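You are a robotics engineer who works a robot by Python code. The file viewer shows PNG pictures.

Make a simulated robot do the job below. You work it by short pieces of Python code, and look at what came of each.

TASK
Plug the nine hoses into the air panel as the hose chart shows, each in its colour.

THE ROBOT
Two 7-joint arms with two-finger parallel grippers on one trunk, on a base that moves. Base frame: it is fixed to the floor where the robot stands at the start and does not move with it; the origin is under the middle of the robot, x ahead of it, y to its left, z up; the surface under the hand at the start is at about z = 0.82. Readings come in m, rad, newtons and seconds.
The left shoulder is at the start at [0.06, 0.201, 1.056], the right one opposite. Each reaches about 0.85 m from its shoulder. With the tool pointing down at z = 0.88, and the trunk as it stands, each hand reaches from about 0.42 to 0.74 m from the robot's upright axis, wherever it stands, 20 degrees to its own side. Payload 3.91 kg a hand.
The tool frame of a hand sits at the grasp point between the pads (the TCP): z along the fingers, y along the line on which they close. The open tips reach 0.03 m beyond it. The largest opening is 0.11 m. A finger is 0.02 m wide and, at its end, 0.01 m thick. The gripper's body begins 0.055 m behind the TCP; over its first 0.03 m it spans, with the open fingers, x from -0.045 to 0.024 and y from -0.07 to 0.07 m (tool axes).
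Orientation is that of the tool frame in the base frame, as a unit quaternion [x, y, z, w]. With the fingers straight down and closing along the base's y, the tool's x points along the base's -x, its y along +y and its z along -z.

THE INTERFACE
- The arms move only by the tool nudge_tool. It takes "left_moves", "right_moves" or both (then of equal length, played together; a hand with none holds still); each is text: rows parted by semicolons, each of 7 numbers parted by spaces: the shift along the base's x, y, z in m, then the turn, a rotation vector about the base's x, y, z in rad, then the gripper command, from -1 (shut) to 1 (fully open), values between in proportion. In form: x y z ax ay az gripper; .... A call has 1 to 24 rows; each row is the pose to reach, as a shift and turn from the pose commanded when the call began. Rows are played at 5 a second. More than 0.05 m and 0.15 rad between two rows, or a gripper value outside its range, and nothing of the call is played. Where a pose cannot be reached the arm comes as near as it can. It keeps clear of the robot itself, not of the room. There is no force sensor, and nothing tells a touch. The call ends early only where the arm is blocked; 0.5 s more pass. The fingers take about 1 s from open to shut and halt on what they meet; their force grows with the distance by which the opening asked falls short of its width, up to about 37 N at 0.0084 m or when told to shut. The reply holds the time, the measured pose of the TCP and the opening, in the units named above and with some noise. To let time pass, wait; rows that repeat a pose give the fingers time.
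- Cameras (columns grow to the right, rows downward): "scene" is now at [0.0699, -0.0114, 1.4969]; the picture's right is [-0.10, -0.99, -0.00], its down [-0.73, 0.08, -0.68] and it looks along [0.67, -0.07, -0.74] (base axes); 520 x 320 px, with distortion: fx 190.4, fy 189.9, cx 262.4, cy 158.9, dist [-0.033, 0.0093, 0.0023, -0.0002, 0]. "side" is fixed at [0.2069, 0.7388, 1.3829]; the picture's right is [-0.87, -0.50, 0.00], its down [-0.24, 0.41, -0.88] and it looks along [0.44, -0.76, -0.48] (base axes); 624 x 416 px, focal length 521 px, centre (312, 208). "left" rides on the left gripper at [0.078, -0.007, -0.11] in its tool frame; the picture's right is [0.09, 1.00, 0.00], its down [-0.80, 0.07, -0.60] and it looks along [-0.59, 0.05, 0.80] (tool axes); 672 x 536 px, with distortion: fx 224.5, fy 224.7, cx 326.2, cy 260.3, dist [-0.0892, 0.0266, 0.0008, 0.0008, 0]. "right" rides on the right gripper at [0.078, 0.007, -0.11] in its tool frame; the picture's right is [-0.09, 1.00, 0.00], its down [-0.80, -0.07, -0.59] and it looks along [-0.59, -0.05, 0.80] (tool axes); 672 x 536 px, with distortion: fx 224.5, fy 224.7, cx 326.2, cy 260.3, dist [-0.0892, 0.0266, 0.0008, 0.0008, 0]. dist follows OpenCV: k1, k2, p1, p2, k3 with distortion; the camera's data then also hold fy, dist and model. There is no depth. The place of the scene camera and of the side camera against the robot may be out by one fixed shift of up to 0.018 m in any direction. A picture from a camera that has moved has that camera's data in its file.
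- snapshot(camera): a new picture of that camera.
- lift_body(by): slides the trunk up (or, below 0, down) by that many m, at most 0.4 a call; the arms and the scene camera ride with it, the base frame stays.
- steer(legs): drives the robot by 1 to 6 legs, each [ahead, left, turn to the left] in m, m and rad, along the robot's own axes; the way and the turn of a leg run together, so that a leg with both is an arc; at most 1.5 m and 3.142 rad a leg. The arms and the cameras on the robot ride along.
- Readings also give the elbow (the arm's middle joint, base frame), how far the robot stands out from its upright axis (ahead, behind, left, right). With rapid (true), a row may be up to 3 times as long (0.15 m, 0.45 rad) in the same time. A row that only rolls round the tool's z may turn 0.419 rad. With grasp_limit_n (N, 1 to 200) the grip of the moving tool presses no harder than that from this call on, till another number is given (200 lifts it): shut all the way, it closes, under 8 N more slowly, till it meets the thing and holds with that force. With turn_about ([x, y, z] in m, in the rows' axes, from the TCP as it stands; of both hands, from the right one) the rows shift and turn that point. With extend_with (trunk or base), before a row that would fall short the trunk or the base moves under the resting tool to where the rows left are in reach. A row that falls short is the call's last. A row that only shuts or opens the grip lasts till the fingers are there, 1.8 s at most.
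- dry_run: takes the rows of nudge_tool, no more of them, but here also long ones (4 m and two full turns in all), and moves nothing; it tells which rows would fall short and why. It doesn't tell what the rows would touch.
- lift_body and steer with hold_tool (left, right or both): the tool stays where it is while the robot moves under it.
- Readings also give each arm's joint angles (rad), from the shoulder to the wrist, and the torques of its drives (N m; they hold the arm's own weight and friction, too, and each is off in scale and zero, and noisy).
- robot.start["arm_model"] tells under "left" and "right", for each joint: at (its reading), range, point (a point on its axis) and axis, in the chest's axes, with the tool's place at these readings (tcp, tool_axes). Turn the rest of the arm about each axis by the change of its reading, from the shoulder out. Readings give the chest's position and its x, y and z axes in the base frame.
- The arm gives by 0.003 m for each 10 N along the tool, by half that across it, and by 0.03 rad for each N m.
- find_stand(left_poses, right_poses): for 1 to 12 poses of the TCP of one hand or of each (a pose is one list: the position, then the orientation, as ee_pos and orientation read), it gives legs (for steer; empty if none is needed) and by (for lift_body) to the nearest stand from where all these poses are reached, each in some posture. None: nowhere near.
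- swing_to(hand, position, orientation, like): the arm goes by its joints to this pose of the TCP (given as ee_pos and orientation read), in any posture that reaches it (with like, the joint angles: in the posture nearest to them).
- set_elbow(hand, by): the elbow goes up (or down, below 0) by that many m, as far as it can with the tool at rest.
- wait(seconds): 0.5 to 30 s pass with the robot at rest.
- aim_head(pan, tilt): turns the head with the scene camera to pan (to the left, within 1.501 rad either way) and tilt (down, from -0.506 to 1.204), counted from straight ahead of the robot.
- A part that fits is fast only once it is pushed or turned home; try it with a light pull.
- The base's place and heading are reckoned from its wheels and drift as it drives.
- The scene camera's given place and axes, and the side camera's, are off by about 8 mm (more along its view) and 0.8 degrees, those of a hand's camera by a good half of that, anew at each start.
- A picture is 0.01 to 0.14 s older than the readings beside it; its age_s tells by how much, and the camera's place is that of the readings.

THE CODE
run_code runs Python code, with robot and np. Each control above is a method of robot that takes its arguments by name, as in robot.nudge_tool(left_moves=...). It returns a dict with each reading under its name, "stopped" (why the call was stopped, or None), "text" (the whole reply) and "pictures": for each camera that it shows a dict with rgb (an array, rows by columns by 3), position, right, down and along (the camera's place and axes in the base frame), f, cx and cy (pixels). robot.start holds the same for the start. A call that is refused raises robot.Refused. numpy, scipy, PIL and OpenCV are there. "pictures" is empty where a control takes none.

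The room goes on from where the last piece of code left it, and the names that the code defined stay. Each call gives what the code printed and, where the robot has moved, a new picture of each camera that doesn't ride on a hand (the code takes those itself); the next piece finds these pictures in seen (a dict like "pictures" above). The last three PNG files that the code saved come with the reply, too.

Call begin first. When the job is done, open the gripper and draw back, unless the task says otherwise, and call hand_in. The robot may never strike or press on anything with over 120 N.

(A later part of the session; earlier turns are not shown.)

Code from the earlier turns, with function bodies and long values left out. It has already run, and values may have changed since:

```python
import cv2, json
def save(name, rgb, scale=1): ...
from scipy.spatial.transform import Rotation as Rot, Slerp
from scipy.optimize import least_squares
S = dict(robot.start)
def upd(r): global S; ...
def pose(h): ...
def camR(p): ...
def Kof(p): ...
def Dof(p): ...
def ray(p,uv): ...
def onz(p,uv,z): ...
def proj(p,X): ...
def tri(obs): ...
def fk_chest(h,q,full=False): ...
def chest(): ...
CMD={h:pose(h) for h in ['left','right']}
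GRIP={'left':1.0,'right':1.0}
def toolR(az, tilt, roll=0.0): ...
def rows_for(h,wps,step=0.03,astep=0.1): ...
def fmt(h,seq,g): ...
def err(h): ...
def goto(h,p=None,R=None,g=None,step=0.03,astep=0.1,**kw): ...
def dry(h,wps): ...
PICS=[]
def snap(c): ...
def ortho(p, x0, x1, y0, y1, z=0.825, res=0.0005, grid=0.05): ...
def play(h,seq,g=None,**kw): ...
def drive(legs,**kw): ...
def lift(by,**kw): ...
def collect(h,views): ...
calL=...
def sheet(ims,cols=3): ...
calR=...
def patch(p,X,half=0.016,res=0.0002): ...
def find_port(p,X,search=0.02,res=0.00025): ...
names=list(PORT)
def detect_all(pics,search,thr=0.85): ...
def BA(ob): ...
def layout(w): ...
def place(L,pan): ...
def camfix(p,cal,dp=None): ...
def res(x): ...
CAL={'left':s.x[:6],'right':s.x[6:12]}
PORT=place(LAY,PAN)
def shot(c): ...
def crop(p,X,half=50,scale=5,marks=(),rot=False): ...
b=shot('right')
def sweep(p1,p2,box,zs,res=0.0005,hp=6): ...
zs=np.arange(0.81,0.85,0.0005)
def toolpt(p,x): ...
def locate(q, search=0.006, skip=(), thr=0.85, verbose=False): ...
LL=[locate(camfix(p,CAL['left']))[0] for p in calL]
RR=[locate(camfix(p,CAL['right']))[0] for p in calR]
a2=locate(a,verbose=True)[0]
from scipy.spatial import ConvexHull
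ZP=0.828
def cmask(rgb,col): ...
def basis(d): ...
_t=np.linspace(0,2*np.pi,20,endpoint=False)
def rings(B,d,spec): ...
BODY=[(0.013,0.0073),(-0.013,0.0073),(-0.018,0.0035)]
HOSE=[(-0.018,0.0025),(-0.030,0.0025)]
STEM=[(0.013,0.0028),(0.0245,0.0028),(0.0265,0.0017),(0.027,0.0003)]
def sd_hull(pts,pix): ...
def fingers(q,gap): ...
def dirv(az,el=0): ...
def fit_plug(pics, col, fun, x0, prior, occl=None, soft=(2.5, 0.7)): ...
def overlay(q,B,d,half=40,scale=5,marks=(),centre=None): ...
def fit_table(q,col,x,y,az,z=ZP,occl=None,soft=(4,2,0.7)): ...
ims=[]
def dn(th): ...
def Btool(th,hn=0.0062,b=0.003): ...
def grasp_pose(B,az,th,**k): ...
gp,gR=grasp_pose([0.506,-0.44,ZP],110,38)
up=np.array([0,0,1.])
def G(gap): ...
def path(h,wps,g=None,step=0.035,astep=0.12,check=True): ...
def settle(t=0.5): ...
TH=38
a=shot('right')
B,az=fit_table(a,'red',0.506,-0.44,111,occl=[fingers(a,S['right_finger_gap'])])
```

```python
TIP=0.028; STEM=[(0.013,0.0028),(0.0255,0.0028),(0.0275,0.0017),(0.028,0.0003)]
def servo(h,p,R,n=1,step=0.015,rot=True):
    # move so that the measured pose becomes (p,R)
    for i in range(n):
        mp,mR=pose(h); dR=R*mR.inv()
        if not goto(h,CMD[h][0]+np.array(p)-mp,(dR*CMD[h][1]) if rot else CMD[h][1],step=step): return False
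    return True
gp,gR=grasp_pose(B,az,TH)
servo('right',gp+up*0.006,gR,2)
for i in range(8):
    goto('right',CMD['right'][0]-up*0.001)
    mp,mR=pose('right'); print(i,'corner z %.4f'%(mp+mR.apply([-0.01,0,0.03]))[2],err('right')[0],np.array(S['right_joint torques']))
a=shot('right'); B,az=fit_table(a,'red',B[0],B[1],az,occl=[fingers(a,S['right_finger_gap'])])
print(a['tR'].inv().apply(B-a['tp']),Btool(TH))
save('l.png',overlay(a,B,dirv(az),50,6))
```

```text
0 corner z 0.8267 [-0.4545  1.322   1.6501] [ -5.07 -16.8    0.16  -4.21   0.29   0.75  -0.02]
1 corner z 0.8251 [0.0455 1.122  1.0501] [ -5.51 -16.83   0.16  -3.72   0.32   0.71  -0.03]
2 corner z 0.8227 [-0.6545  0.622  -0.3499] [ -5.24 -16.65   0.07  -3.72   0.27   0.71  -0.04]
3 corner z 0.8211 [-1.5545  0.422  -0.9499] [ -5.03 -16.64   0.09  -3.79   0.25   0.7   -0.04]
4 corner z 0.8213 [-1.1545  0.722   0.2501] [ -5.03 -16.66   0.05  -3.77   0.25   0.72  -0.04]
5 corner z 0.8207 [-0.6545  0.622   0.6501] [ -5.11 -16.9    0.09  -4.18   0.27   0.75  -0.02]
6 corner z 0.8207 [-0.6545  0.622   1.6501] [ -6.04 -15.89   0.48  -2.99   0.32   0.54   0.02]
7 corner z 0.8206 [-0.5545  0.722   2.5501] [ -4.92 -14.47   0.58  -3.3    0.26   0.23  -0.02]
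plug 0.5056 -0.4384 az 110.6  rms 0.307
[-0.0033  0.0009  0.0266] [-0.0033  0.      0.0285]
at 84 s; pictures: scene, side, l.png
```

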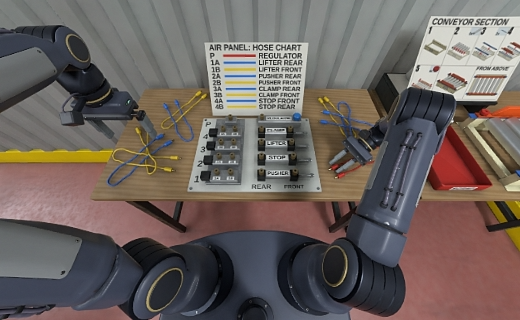

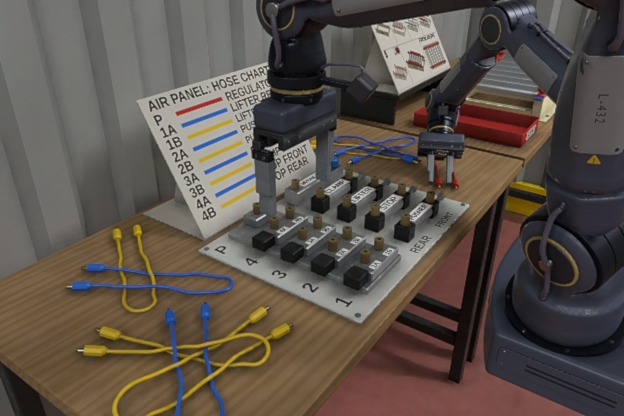

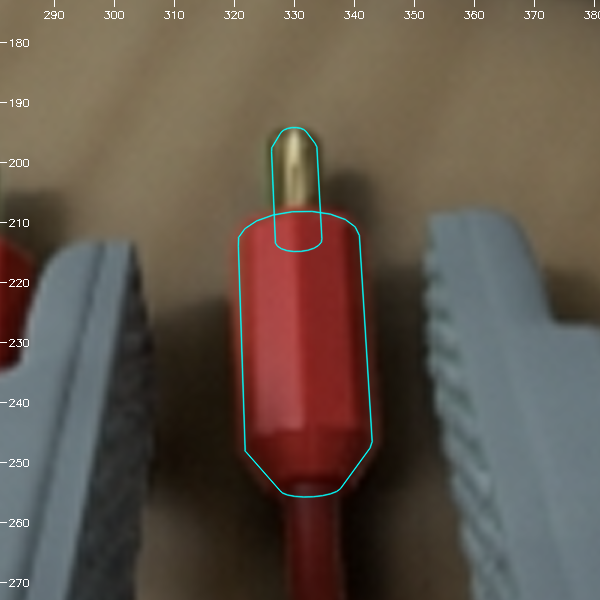

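```python
ZT=0.8207; ZP=0.8277
def grip(h,gap,n=1,**kw):
    GRIP[h]=G(gap) if gap>0 else -1.0
    r=upd(robot.nudge_tool(**{h+'_moves':'; '.join(['0 0 0 0 0 0 %.4f'%GRIP[h]]*n)},**kw)); return S[h+'_finger_gap']
goto('right',CMD['right'][0]+up*0.0022-dirv(az)*0.0015)
print(pose('right')[0]+pose('right')[1].apply([-0.01,0,0.03]),S['right_joint torques'])
print(grip('right',0,2)); settle(); print(S['right_finger_gap'],S['right_joint torques'])
a=shot('right')
goto('right',CMD['right'][0]+up*0.10,step=0.02); settle(); b=shot('right'); print(S['right_finger_gap'],S['right_joint torques'])
Bw=toolpt(a,Btool(TH,hn=0.007)); Bw2=toolpt(b,Btool(TH,hn=0.007))
save('l.png',np.hstack([overlay(a,Bw,a['tR'].apply(dn(TH)[0]),50,6),overlay(b,Bw2,b['tR'].apply(dn(TH)[0]),50,6)]))
```

```text
[ 0.5054 -0.4409  0.8209] [-5.15, -17.81, -0.34, -3.64, 0.27, 0.76, -0.04]
0.0143
0.0143 [-5.37, -17.29, -0.15, -3.91, 0.23, 0.77, 0.01]
0.0143 [-5.06, -15.82, 0.14, -4.64, 0.34, 0.78, 0.0]
at 88 s; pictures: scene, side, l.png
```

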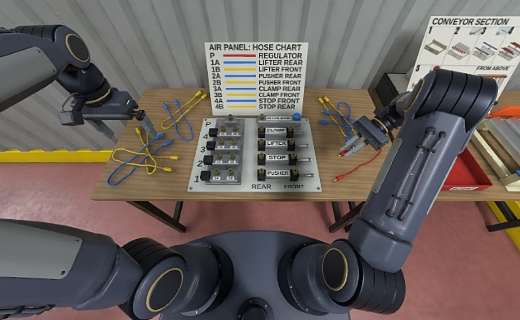

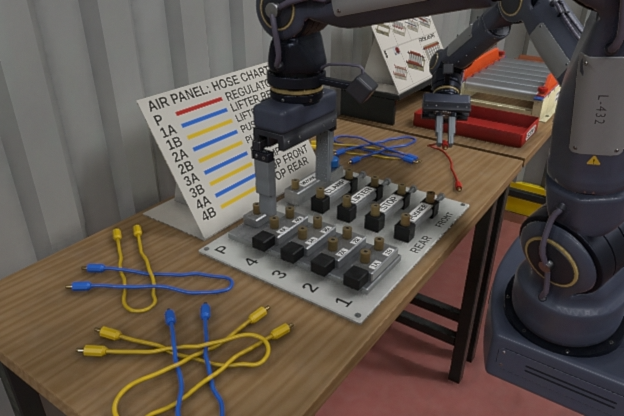

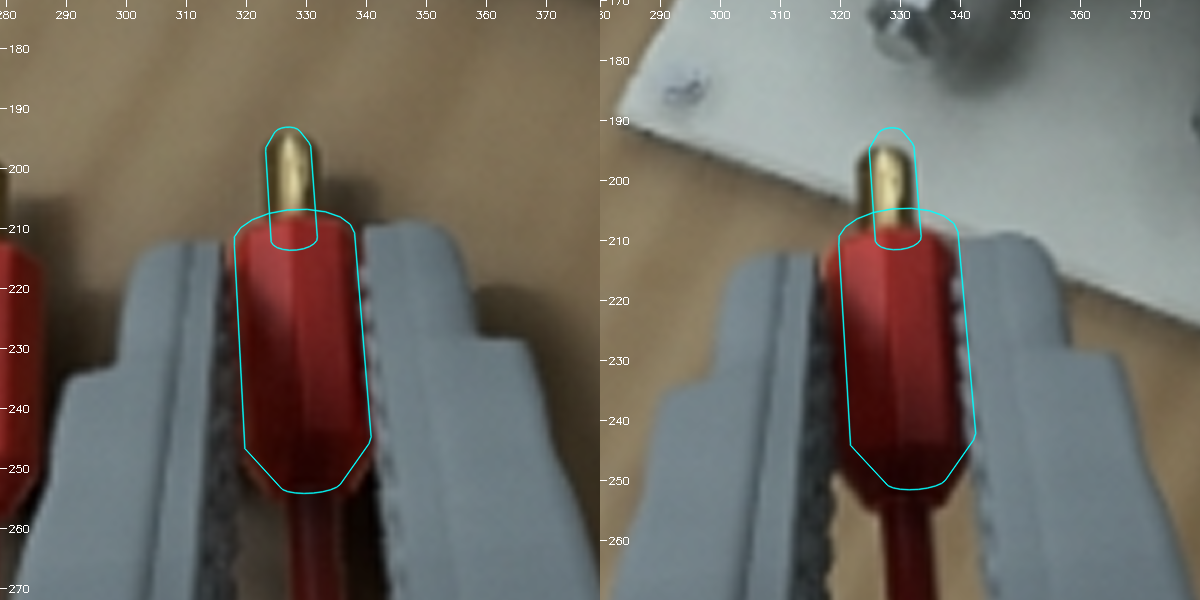

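```python
for p in PICS:
    if p['cam'] in CAL:
        print(p['id'],p['cam'],p['tR'].inv().apply(p['position']-p['tp'])*1000,np.degrees((p['tR'].inv()*Rot.from_matrix(camR(p))).as_rotvec()))
for i in range(4):
    settle(); q=snap('right'); print(S['right_ee_pos'],S['right_orientation'],q['position'],S['right_joint angles'],S['chest position'])
```

```text
0 left [  78.2205   -6.2795 -110.1566] [-29.3976 -26.8821  81.8139]
1 right [  80.1       7.219  -109.4858] [-27.5707 -30.1171  91.5524]
3 right [  79.3       6.6766 -111.7136] [-27.7362 -30.0577  91.5291]
4 left [  79.0944   -7.5827 -110.3286] [-29.66   -26.8774  81.8034]
5 left [  77.1325   -6.3377 -111.5059] [-29.3751 -27.0026  81.6531]
6 left [  77.9285   -6.5871 -109.5944] [-29.5689 -26.8606  81.8736]
7 left [  78.1103   -6.322  -109.9963] [-29.4337 -26.9453  81.8427]
8 left [  77.9476   -4.8697 -110.5556] [-29.3267 -27.1527  81.821 ]
9 left [  78.6597   -5.7619 -110.9928] [-29.2525 -26.9895  81.7715]
10 left [  76.6419   -7.256  -109.1159] [-29.5091 -26.9961  81.6624]
11 right [  77.0756    7.2071 -110.0963] [-27.6238 -29.9941  91.6193]
12 right [  78.5749    7.01   -109.8208] [-27.6332 -30.1048  91.4855]
13 right [  77.3447    7.0914 -108.9402] [-27.5084 -30.1266  91.5062]
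14 right [  77.995     5.9119 -109.3538] [-27.4522 -30.0057  91.6201]
15 right [  78.0318    7.8918 -109.4101] [-27.4918 -30.1906  91.5398]
16 right [  77.7371    7.1311 -108.9101] [-27.6224 -30.2112  91.3999]
17 right [  78.6147    7.6265 -109.8066] [-27.6728 -30.0211  91.4373]
18 right [  77.6669    5.4119 -109.6826] [-27.7176 -30.1653  91.4601]
19 right [  77.5292    6.3823 -111.1319] [-27.4916 -30.215   91.4585]
20 left [  78.1513   -7.0896 -109.3645] [-29.4015 -26.8945  81.7809]
21 right [  81.0065    8.375  -109.0902] [-27.5451 -29.9977  91.583 ]
22 right [  78.2947    6.5998 -109.3967] [-27.6335 -30.1468  91.4976]
23 right [  78.1322    7.3643 -109.3932] [-27.5501 -30.068   91.4695]
24 right [  77.4048    5.748  -111.7565] [-27.5972 -29.9075  91.6333]
[0.5118, -0.4573, 0.9454] [0.503, 0.745, 0.245, -0.362] [ 0.532  -0.4924  1.0753] [0.175, 0.805, -0.56, 1.311, 0.515, 1.747, 0.394] [0.108, -0.1041, 1.0571]
[0.5118, -0.4573, 0.9454] [0.503, 0.745, 0.245, -0.362] [ 0.532  -0.4924  1.0753] [0.175, 0.805, -0.56, 1.311, 0.515, 1.747, 0.394] [0.108, -0.1041, 1.0571]
[0.5118, -0.4573, 0.9454] [0.503, 0.745, 0.245, -0.362] [ 0.532  -0.4924  1.0753] [0.175, 0.805, -0.56, 1.311, 0.515, 1.747, 0.394] [0.108, -0.1041, 1.0571]
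[0.5118, -0.4573, 0.9454] [0.503, 0.745, 0.245, -0.362] [ 0.532  -0.4924  1.0753] [0.175, 0.805, -0.56, 1.311, 0.515, 1.747, 0.394] [0.108, -0.1041, 1.0571]
at 90 s; pictures: scene, side
```

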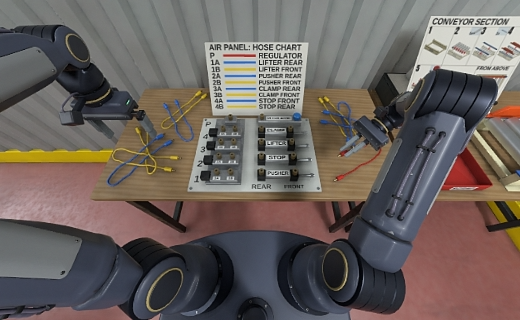

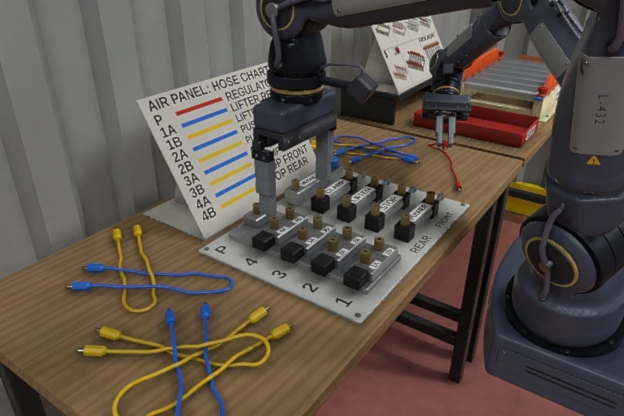

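```python
MNT={}
for h,yy in(('left',-0.007),('right',0.007)):
    ps_=[p for p in PICS if p['cam']==h]
    MNT[h]=(np.array([0.078,yy,-0.11]),Rot.from_matrix([p['tR'].inv().as_matrix()@camR(p) for p in ps_]).mean())
def tool_from_cam(p,h):
    R=Rot.from_matrix(camR(p))*MNT[h][1].inv(); return np.array(p['position'])-R.apply(MNT[h][0]),R
def uncal(q,h):
    R=camR(q)@Rot.from_rotvec(CAL[h][3:6]).as_matrix().T; p=dict(q); p['position']=q['position']-R@CAL[h][:3]; p['right'],p['down'],p['along']=R.T; return p
cl=[([0.58,-0.02,1.02],0,0),([0.70,-0.06,1.0],-5,0),([0.72,-0.12,1.02],-5,-15),([0.64,-0.08,1.0],-85,0),([0.62,-0.12,1.0],-45,30),([0.62,-0.1,1.02],50,0),([0.66,-0.04,0.97],-5,25)]
cr=[([0.56,-0.25,1.02],-5,0),([0.69,-0.22,1.0],-5,0),([0.70,-0.15,1.02],-5,-15),([0.62,-0.17,1.0],75,0),([0.6,-0.14,1.0],35,30),([0.6,-0.18,1.02],-60,0),([0.64,-0.22,0.97],-5,25)]
for h,raw,cm in(('left',calL,cl),('right',calR,cr)):
    E=[]
    for p,c in zip(raw,cm):
        q=locate(camfix(p,CAL[h]),search=0.012)[0]; t,_=tool_from_cam(uncal(q,h),h)
        E.append(np.r_[np.array(c[0])-t,p['tp']-t,tool_from_cam(p,h)[0]-t]*1000)
    E=np.array(E); print(np.round(E,1)); print(E.mean(0),E.std(0))
```

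```text
[[ 1.  -0.6 -1.  -0.6 -0.2 -0.1 -1.5 -0.4  0.4]
 [ 1.1  0.7 -1.  -1.1 -0.2 -0.4 -0.2  0.3  1.1]
 [ 1.2 -1.1 -0.8  0.5 -0.5  0.   0.5  0.2 -0.4]
 [ 0.4 -0.1  0.2 -0.7 -0.4 -0.6 -0.1 -0.2 -0.7]
 [ 0.6 -0.5 -0.  -1.2 -0.5  0.3 -0.1  0.7  0.9]
 [ 0.8  0.1 -0.5  1.3  0.2 -1.4  0.1  0.2 -0.6]
 [ 0.5 -1.4  0.  -0.9 -0.2 -0.6  0.8 -0.4 -0.6]]
[ 0.801  -0.4195 -0.4355 -0.3848 -0.2624 -0.3926 -0.0775  0.0489  0.0326] [0.2844 0.6591 0.4469 0.8658 0.2363 0.5129 0.6818 0.3918 0.7078]
[[ 1.6 -0.5 -0.8 -0.4 -0.1  0.4  0.5  0.1  0.4]
 [ 0.6 -0.8  0.6  0.1 -0.1  0.4 -0.4 -0.1  0.3]
 [-0.3 -1.   0.2 -0.6 -0.6  1.1 -0.3 -0.8 -0.1]
 [ 0.6 -1.2 -0.1 -1.2  0.2 -0.5 -0.  -0.3 -1.4]
 [ 1.2 -0.3 -0.3 -0.1 -0.6  0.7 -0.2  0.1  0.3]
 [ 0.4 -0.8 -0.4 -0.2  0.4  1.   0.  -0.1  0.1]
 [ 0.2 -0.6 -0.3  0.5 -0.1  0.5  0.1  0.8  0.1]]
[ 0.6107 -0.7565 -0.1642 -0.275  -0.1422  0.5072 -0.0209 -0.0507 -0.0283] [0.5934 0.2948 0.426  0.4819 0.3381 0.5101 0.2726 0.4325 0.564 ]
at 90 s; pictures: none, as the robot has not moved
```

```python
def shot(c):
    p=snap(c)
    if c not in CAL: return p
    t,R=tool_from_cam(p,c); t=(t+p['tp'])/2; R=Rot.concatenate([R,p['tR']]).mean()
    p['tp'],p['tR']=t,R; p['position']=t+R.apply(MNT[c][0]); p['right'],p['down'],p['along']=(R*MNT[c][1]).as_matrix().T
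    p['gap']=S[c+'_finger_gap']
    return camfix(p,CAL[c])
_camfix=camfix
def locate(q,search=0.006,skip=(),thr=0.85,verbose=False):
    ks=[];uvs=[]
    for k in names:
        if k in skip or k in FILLED: continue
        d=find_port(q,PORT[k],search)
        if d and d[1]>thr: ks.append(k); uvs.append(d[0])
    if not ks:
        if verbose: print('locate: no ports')
        return q,np.zeros(6),[]
    P=np.array([PORT[k] for k in ks]); uvs=np.array(uvs); sg=max(0.0007,search/7)
    f=lambda dp: np.r_[((proj(camfix(q,np.zeros(6),dp),P)-uvs)/0.25).ravel(),dp[:3]/sg,dp[3:]/(sg*2.5)]
    s=least_squares(f,np.zeros(6),loss='soft_l1',f_scale=1.5,x_scale=0.001); q2=camfix(q,np.zeros(6),s.x)
    q2['tp']=q['tp']+s.x[:3]; q2['tR']=Rot.from_rotvec(s.x[3:])*q['tR']
    if verbose: print('locate',q['cam'],ks,'dp',np.round(s.x[:3]*1000,1),np.round(np.degrees(s.x[3:]),2),'rms %.2f'%(proj(q2,P)-uvs).std())
    return q2,s.x,ks
FILLED=set()
for h in CAL:
    q=shot(h); print(h,proj(q,np.array([toolpt(q,[sx,sg*0.055,0.03]) for sg in(-1,1) for sx in(0.01,-0.01)])).ravel())
BODY=[(0.013,0.0076),(-0.013,0.0076),(-0.018,0.0035)]
HOLD={'right':(Btool(TH,hn=0.008,b=0.002),dn(TH)[0])}
def ins_pose(h,port,az,height):
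    # pose with the plug's tip `height` above the port's mouth, plug axis straight down
    Bt,dt=HOLD[h]; th=np.degrees(np.arctan2(dt[0],dt[2])); R=toolR(az,th,0)
    dw=R.apply(dt); R=Rot.from_rotvec(np.cross(dw,-up))*R
    P=PORT[port] if isinstance(port,str) else np.array(port)
    return P+up*height-R.apply(Bt+dt*TIP),R
ip,iR=ins_pose('right','REG',15,0.04)
print(ip)
path('right',[([0.58,-0.40,1.02],toolR(-40,0)),(ip+np.array([-0.04,-0.06,0.04]),iR),(ip,iR)],step=0.025,astep=0.1)
settle(); print(S['right_finger_gap'],S['right_joint angles'])
a=shot('right'); save('r.png',a['rgb'],1.5)
```

```text
left [244.1775 215.5557 247.311  241.2926 406.6461 229.3716 398.5206 253.184 ]
right [249.8508 217.2754 257.3272 241.4299 408.5946 203.6023 405.406  229.4666]
[ 0.7382 -0.181   0.9701]
0.0143 [-0.536, 0.843, -0.335, 1.48, -0.133, 0.29, 0.038]
at 98 s; pictures: scene, side, r.png
```

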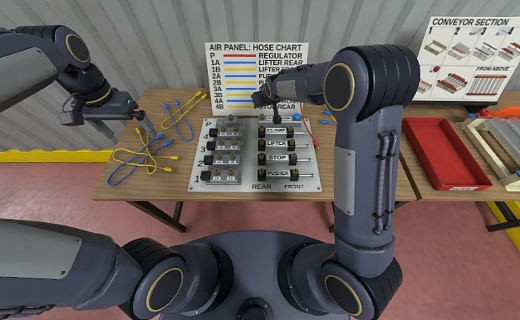

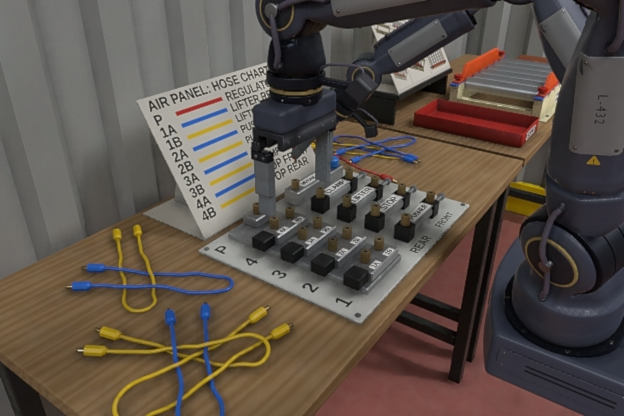

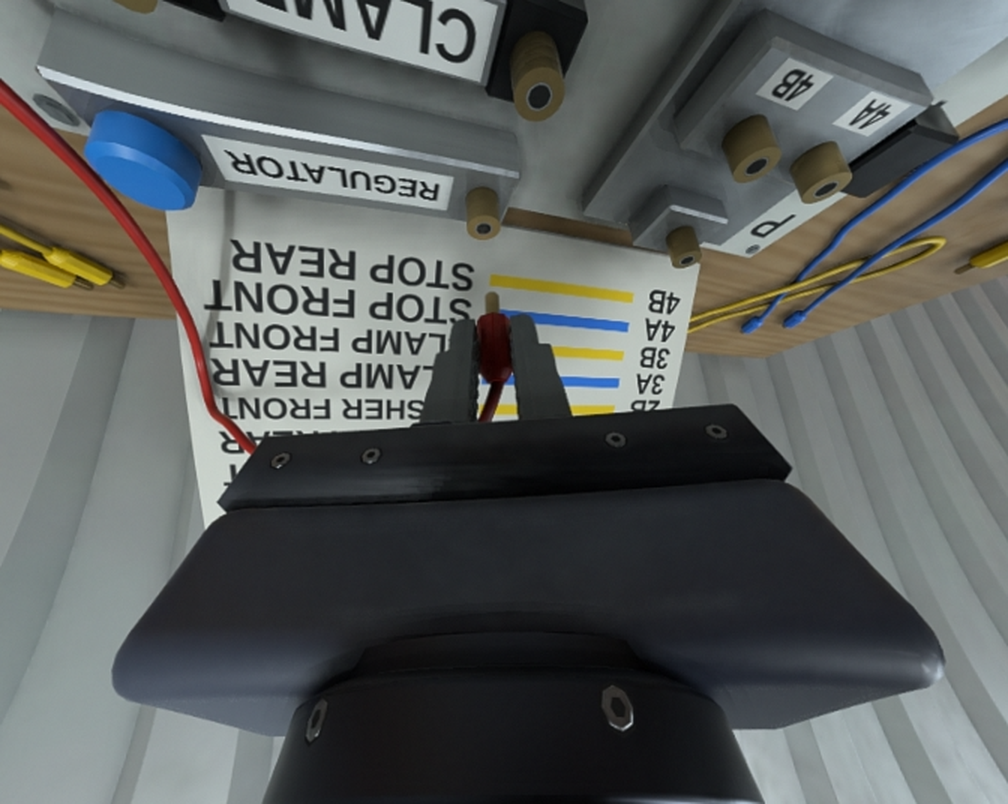

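```python
path('left',[([0.66,0.08,1.02],toolR(-60,10)),([0.725,-0.045,0.985],toolR(-85,25))])
settle()
def fit_hold(h,pics,col,verbose=True,prior=(0.002,0.0007,0.003,4,1.0)):
    # pics[0] is from hand h's own camera; returns plug pose in that tool frame
    q0=pics[0]; B0,d0=HOLD[h]; th0=np.degrees(np.arctan2(d0[0],d0[2])); d,n=dn(th0); ey=np.array([0,1.,0])
    def tool(w):
        dd=dn(th0+w[3])[0]+ey*(d0[1]+np.radians(w[4])); return B0+n*w[0]+ey*w[1]+d*w[2],dd/np.linalg.norm(dd)
    def fun(w):
        Bt,dt=tool(w); return toolpt(q0,Bt),q0['tR'].apply(dt)
    F=[f+q0['tR'].apply(ey*B0[1]) for f in fingers(q0,q0['gap']+0.001)]
    w,e=fit_plug(pics,col,fun,np.zeros(5),np.array(prior),occl=[F]*len(pics),soft=(1.5,0.7))
    if verbose: print('hold change n,y,d (mm)',np.round(w[:3]*1000,2),'pitch,yaw',np.round(w[3:],1),'rms %.3f'%e)
    return tool(w)
a=locate(shot('right'),verbose=True)[0]; b=locate(shot('left'),verbose=True)[0]
HOLD['right']=(HOLD['right'][0]+np.array([0,-0.001,0]),HOLD['right'][1])
Bt,dt=fit_hold('right',[a,b],'red')
Bw,dw=toolpt(a,Bt),a['tR'].apply(dt); print('tip-port',(Bw+dw*TIP-PORT['REG'])*1000,dw)
save('l.png',np.hstack([overlay(q,Bw,dw,50,6,[PORT['REG']],Bw+dw*0.025) for q in(a,b)])); save('r.png',b['rgb'],1.5)
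```

```text
locate right ['4A', '4B', 'CLAMP_R', 'P', 'REG'] dp [ 1.  -0.4 -0.9] [ 0.07  0.   -0.03] rms 0.19
locate left ['3B', '4A', 'PUSHER_R', 'STOP_R', 'CLAMP_R', 'CLAMP_F', 'P', 'REG'] dp [ 0.1  0.3 -0.1] [-0.06 -0.06  0.01] rms 0.17
hold change n,y,d (mm) [-0.16  1.08 -1.11] pitch,yaw [-1.1  1. ] rms 0.173
tip-port [-0.563   1.4579 39.8495] [ 0.0145  0.0259 -0.9996]
at 102 s; pictures: scene, side, l.png, r.png
```

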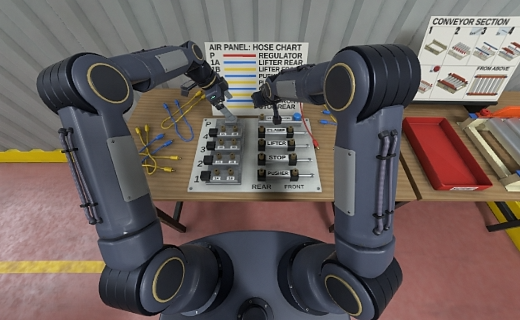

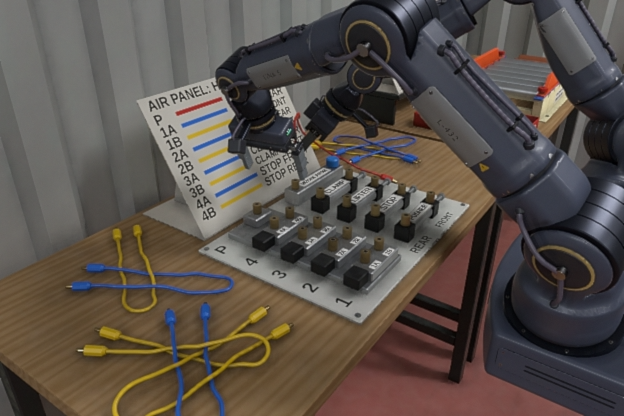

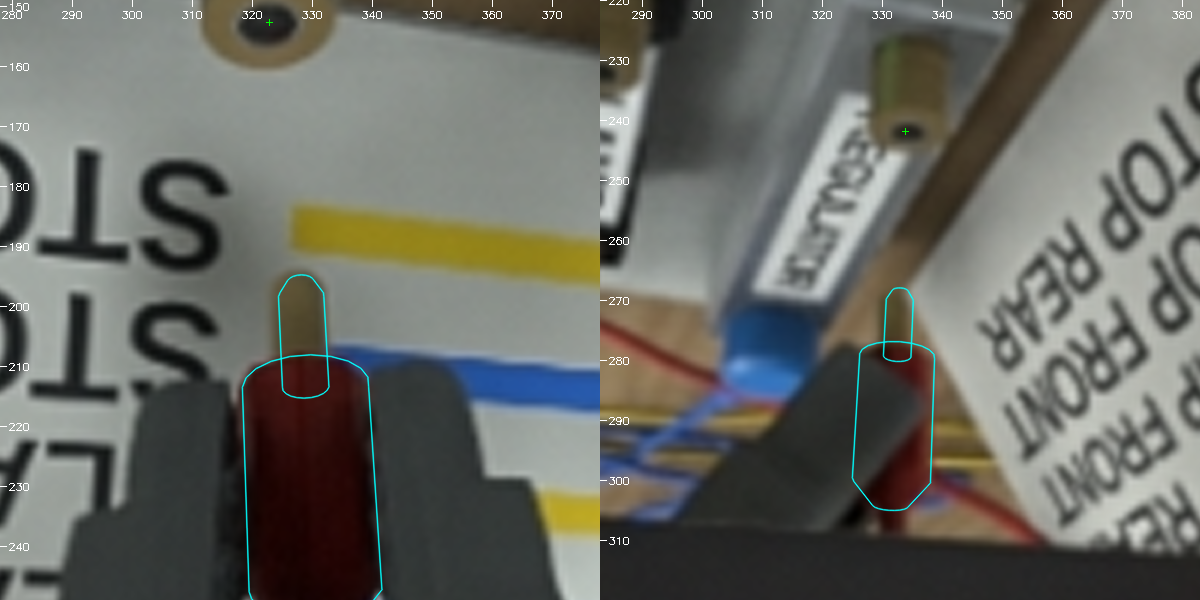

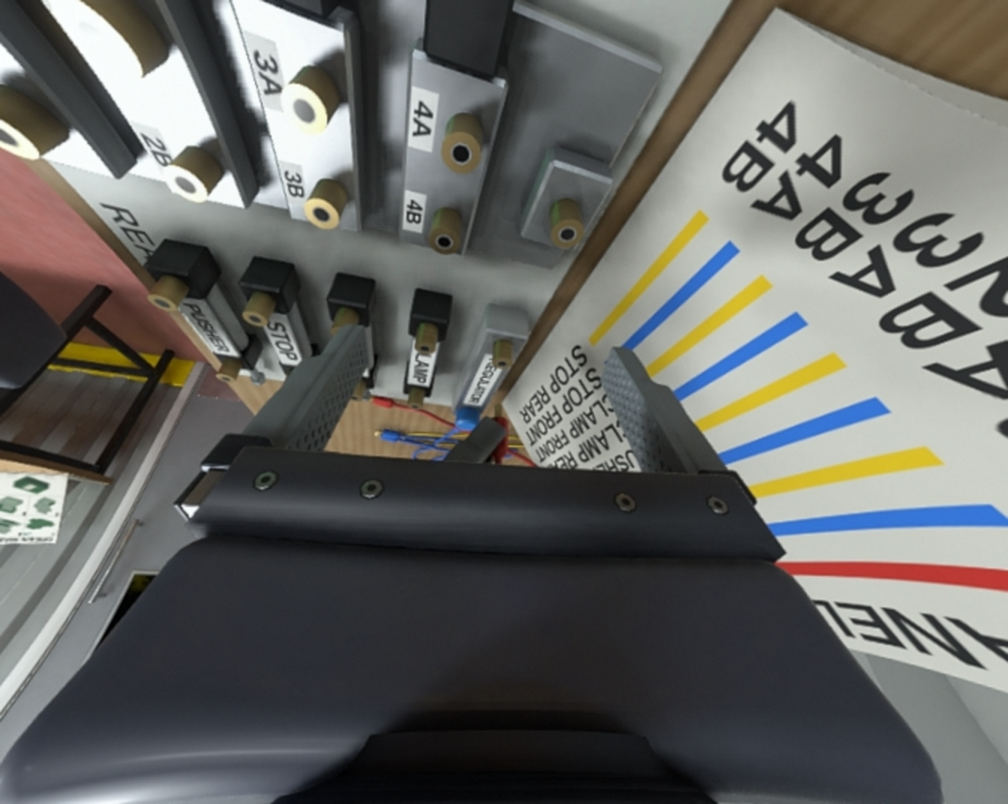

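```python
HOLD['right']=(Bt,dt)
def force(h,tau0,pt=None):
    # outside force on the tool (base frame) from the change of the joint torques
    q=S[h+'_joint angles']; tp,tR,pts,axs=fk_chest(h,q,True); cp,cR=chest()
    P=tp+tR@(np.array([0,0,0.03]) if pt is None else pt)
    J=np.cross(axs,P-pts); w=1/np.array([0.6,0.8,0.35,0.45,0.06,0.05,0.04])
    dt_=np.array(S[h+'_joint torques'])-tau0
    F=np.linalg.lstsq(np.r_[J*w[:,None],np.eye(3)/30],np.r_[-dt_*w,0,0,0],rcond=None)[0]
    return cR@F
def tipnow(h,port,col=None,verbose=False):
    q,dp,ks=locate(shot(h),verbose=verbose); Bt,dt=HOLD[h]
    return q,toolpt(q,Bt+dt*TIP)-PORT[port],ks
def align(h,port,az,height,n=3):
    p,R=ins_pose(h,port,az,height); goto(h,p,R,step=0.015)
    for i in range(n):
        q,e,ks=tipnow(h,port); e=e-up*height; print('tip error mm',np.round(e*1000,2),len(ks),'ports')
        if np.abs(e[:2]).max()<0.0004 or i==n-1: break
        goto(h,CMD[h][0]-e)
    return q,e
q,e=align('right','REG',15,0.003)
tau0=np.array(S['right_joint torques']); hgt=0.003+e[2]; ims=[]
for i in range(10):
    goto('right',CMD['right'][0]-up*0.002); hgt-=0.002
    q,e,ks=tipnow('right','REG'); F=force('right',tau0)
    print('cmd %.1f'%(hgt*1000),'tip',np.round(e*1000,1),'F',np.round(F,1),len(ks))
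    if i%3==0: ims.append(crop(q,PORT['REG'],35,5))
    if F[2]>10: break
ims.append(crop(q,PORT['REG'],35,5)); save('l.png',sheet(ims,5))
b=shot('left'); save('r.png',crop(b,PORT['REG'],40,6))
```

```text
tip error mm [-0.22  1.04 -0.3 ] 4 ports
tip error mm [-0.57  0.01 -0.52] 4 ports
tip error mm [0.53 0.12 0.79] 5 ports
cmd 1.8 tip [-0.6 -0.4  1.6] F [ 0.1  0.6 -1.6] 4
cmd -0.2 tip [-0.2 -0.3 -0.3] F [-0.9 -0.   0.1] 4
cmd -2.2 tip [-0.3 -0.7 -1.1] F [-2.  -0.5  2.1] 4
cmd -4.2 tip [-0.  -0.4 -1.4] F [-1.4  0.2  5.1] 4
cmd -6.2 tip [ 1.9  0.8 -5.3] F [2.8 1.9 2.1] 4
cmd -8.2 tip [ 1.8  0.8 -5.8] F [1.4 1.8 4.2] 5
cmd -10.2 tip [ 1.7  0.6 -8.4] F [2.5 1.8 2.6] 4
cmd -12.2 tip [ 1.6  0.5 -9. ] F [ 0.4 -0.1  5.9] 4
cmd -14.2 tip [ 1.6  0.5 -9.5] F [2.3 1.1 7.4] 4
cmd -16.2 tip [  1.8   0.7 -10.4] F [ 2.2 -0.2  9. ] 4
at 109 s; pictures: scene, side, l.png, r.png
```

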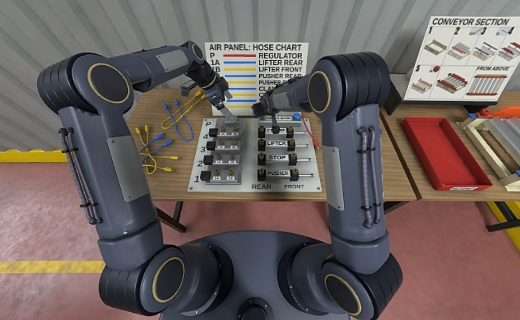

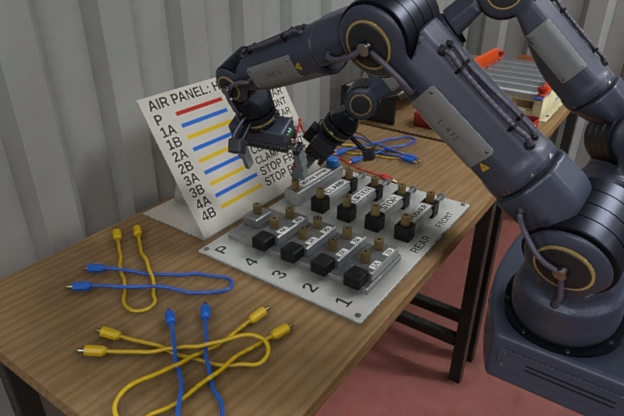

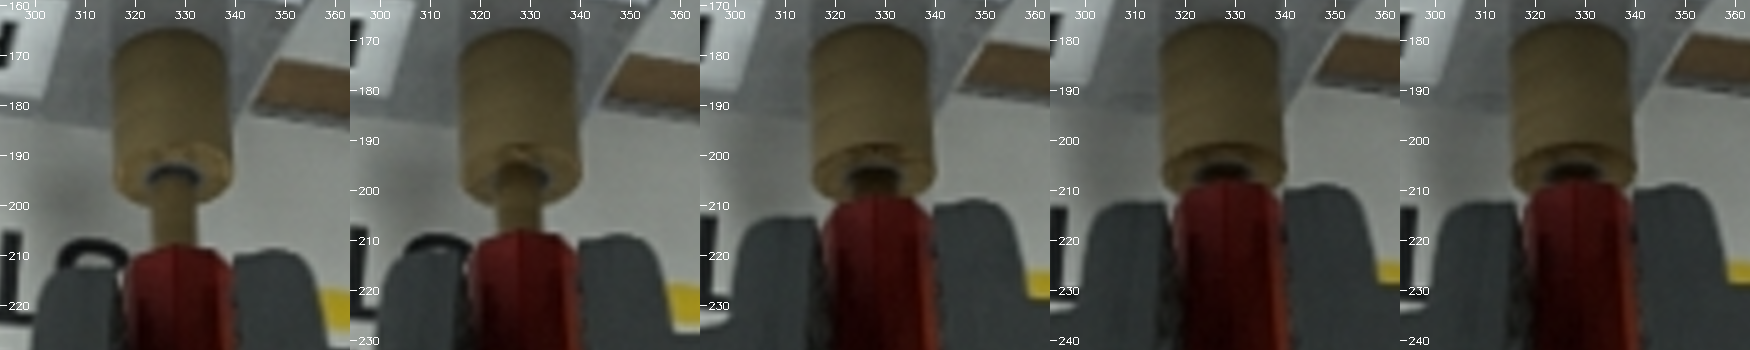

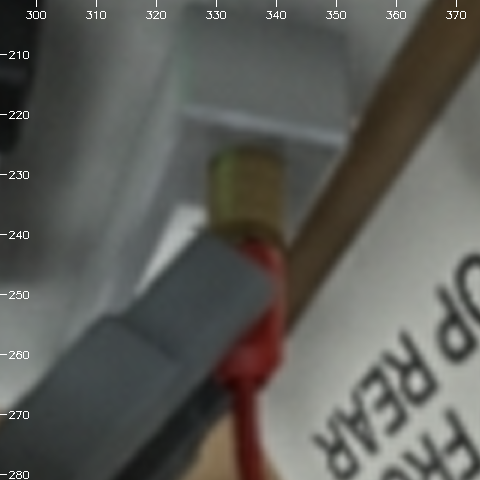

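```python
print(err('right'))
Rt=ins_pose('right','REG',15,0)[1]; ims=[]
def push_step(h,dz,Rt,gain=0.7):
    mp,mR=pose(h); dR=Rot.from_rotvec(gain*(Rt*mR.inv()).as_rotvec()); Bt,dt=HOLD[h]; c=Bt+dt*0.018
    p,R=CMD[h]; piv=p+R.apply(c); R2=dR*R
    return goto(h,piv-R2.apply(c)-up*dz,R2)
hgt=-0.0162
for i in range(8):
    push_step('right',0.002,Rt); hgt-=0.002
    q,e,ks=tipnow('right','REG'); F=force('right',tau0)
    print('cmd %.1f'%(hgt*1000),'tip',np.round(e*1000,1),'F',np.round(F,1),'tilt',np.round(np.degrees((q['tR']*Rt.inv()).as_rotvec()),1),np.round(err('right')[0],1),S['right_finger_gap'])
    if i%2==0: ims.append(crop(q,PORT['REG'],25,6))
    if F[2]>22: break
ims.append(crop(q,PORT['REG'],25,6)); save('l.png',sheet(ims,5))
b=shot('left'); save('r.png',crop(b,PORT['REG'],30,8))
```

```text
(array([-0.2699,  0.5101,  4.7986]), array([ 0.2674, -0.9124,  0.2431]))
cmd -18.2 tip [  1.6   0.5 -10.9] F [ 0.1  0.4 13.2] tilt [ 0.1 -0.6  0.2] [-0.4  0.2  6.1] 0.0143
cmd -20.2 tip [  1.6   0.5 -13.9] F [-1.5 -0.9 11.4] tilt [ 0.   0.1 -0.3] [-0.2  1.4  6.1] 0.0143
cmd -22.2 tip [  1.5   0.4 -14.9] F [-2.5 -1.2 12.8] tilt [-0.   0.1 -0.3] [0.8 1.2 7.8] 0.0143
cmd -24.2 tip [  1.4   0.4 -14.9] F [-1.3 -0.2 14.4] tilt [-0.1  0.1 -0. ] [0.8 1.1 9.8] 0.0143
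cmd -26.2 tip [  1.4   0.3 -14.8] F [-3.9 -1.4 18.7] tilt [-0.1 -0.4  0. ] [ 0.5  1.1 11.5] 0.0143
cmd -28.2 tip [  1.4   0.3 -15. ] F [-5.2 -2.4 23.1] tilt [-0.1 -0.3  0. ] [ 0.5  1.2 13.5] 0.0143
at 112 s; pictures: scene, side, l.png, r.png
```

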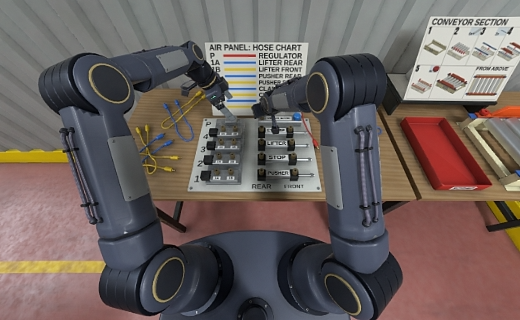

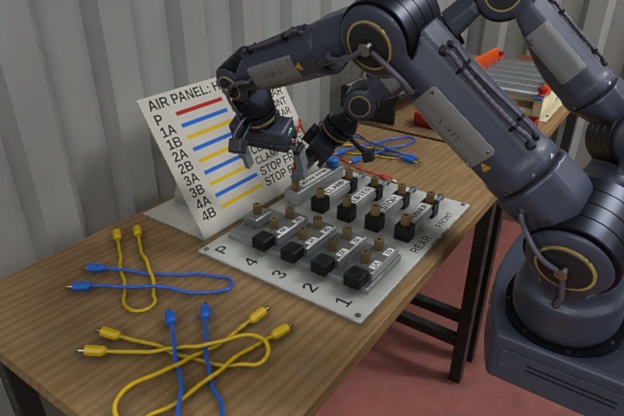

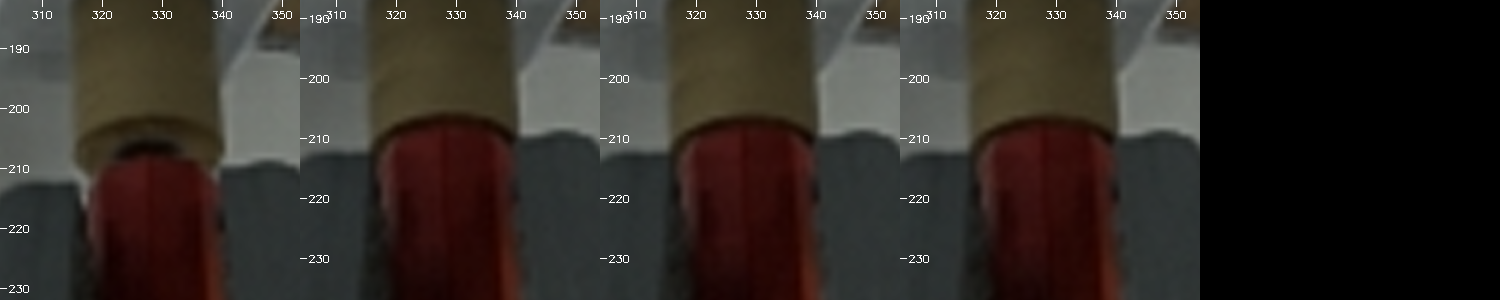

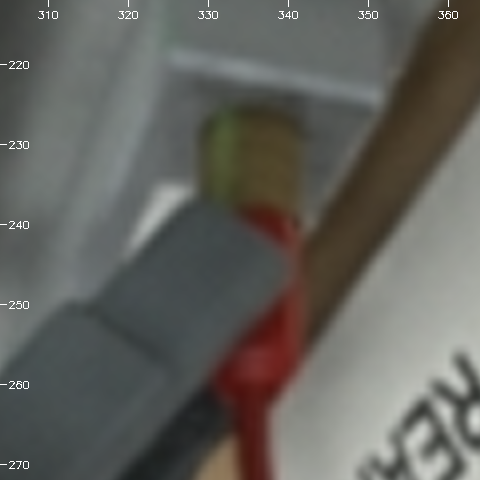

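```python
def unload(h):
    p,R=pose(h); goto(h,p,R,step=0.005)
unload('right'); print(np.round(force('right',tau0),1),tipnow('right','REG')[1]*1000)
for i in range(3):
    goto('right',CMD['right'][0]+up*0.0015); F=force('right',tau0); print('pull',np.round(F,1),np.round(tipnow('right','REG')[1]*1000,1))
    if F[2]<-3: break
unload('right'); print(np.round(force('right',tau0),1),tipnow('right','REG')[1]*1000)
grip('right',0.034,2); FILLED.add('REG')
zt=CMD['right'][1].apply([0,0,1.])
goto('right',CMD['right'][0]-zt*0.07,step=0.015); settle()
a=shot('right'); b=shot('left')
save('r.png',np.hstack([a['rgb'][:330],b['rgb'][:330]])); save('l.png',np.hstack([crop(q,PORT['REG']+up*0.01,40,6) for q in (a,b)]))
```

```text
[ 3.2 -0.7 -3.1] [  1.648    0.4603 -14.8745]
pull [ 6.5  0.7 -7. ] [  1.5   0.4 -14.8]
[ 2.7 -0.3 -2.4] [  1.4765   0.3716 -14.7966]
at 117 s; pictures: scene, side, r.png, l.png
```

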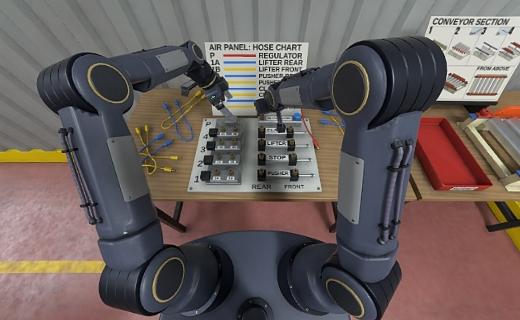

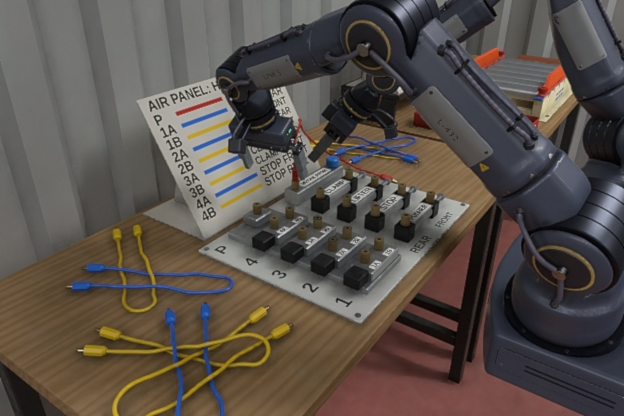

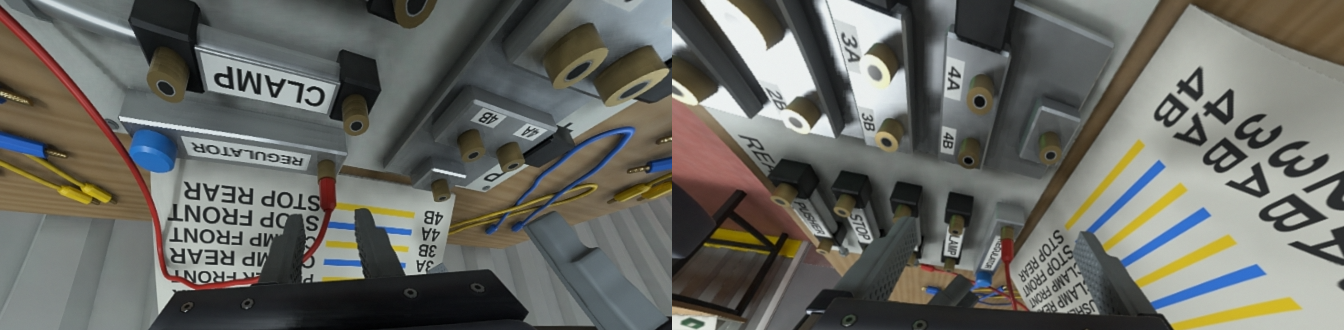

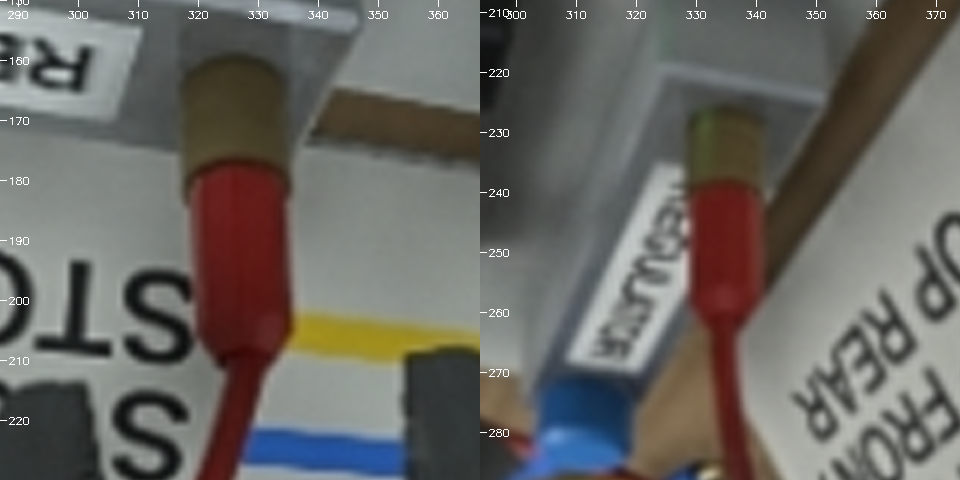

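```python
path('left',[([0.68,0.05,1.08],toolR(-60,10)),([0.5,0.25,1.12],toolR(-5,0))])
path('right',[([0.62,-0.22,1.08],toolR(10,20)),([0.64,-0.42,1.05],toolR(-5,0))],g=1.0)
settle(); a=locate(shot('right'),verbose=True)[0]
save('l.png',ortho(a,0.5,0.9,-0.7,-0.2,z=0.83,res=0.0005))
s_=shot('side'); save('r.png',crop(s_,[350,160],70,6))
```

```text
locate right ['4B', 'STOP_R', 'STOP_F', 'LIFTER_R', 'LIFTER_F', 'CLAMP_R', 'CLAMP_F', 'P'] dp [0.5 0.2 0.2] [ 0.   -0.03  0.03] rms 0.05
at 123 s; pictures: scene, side, l.png, r.png
```

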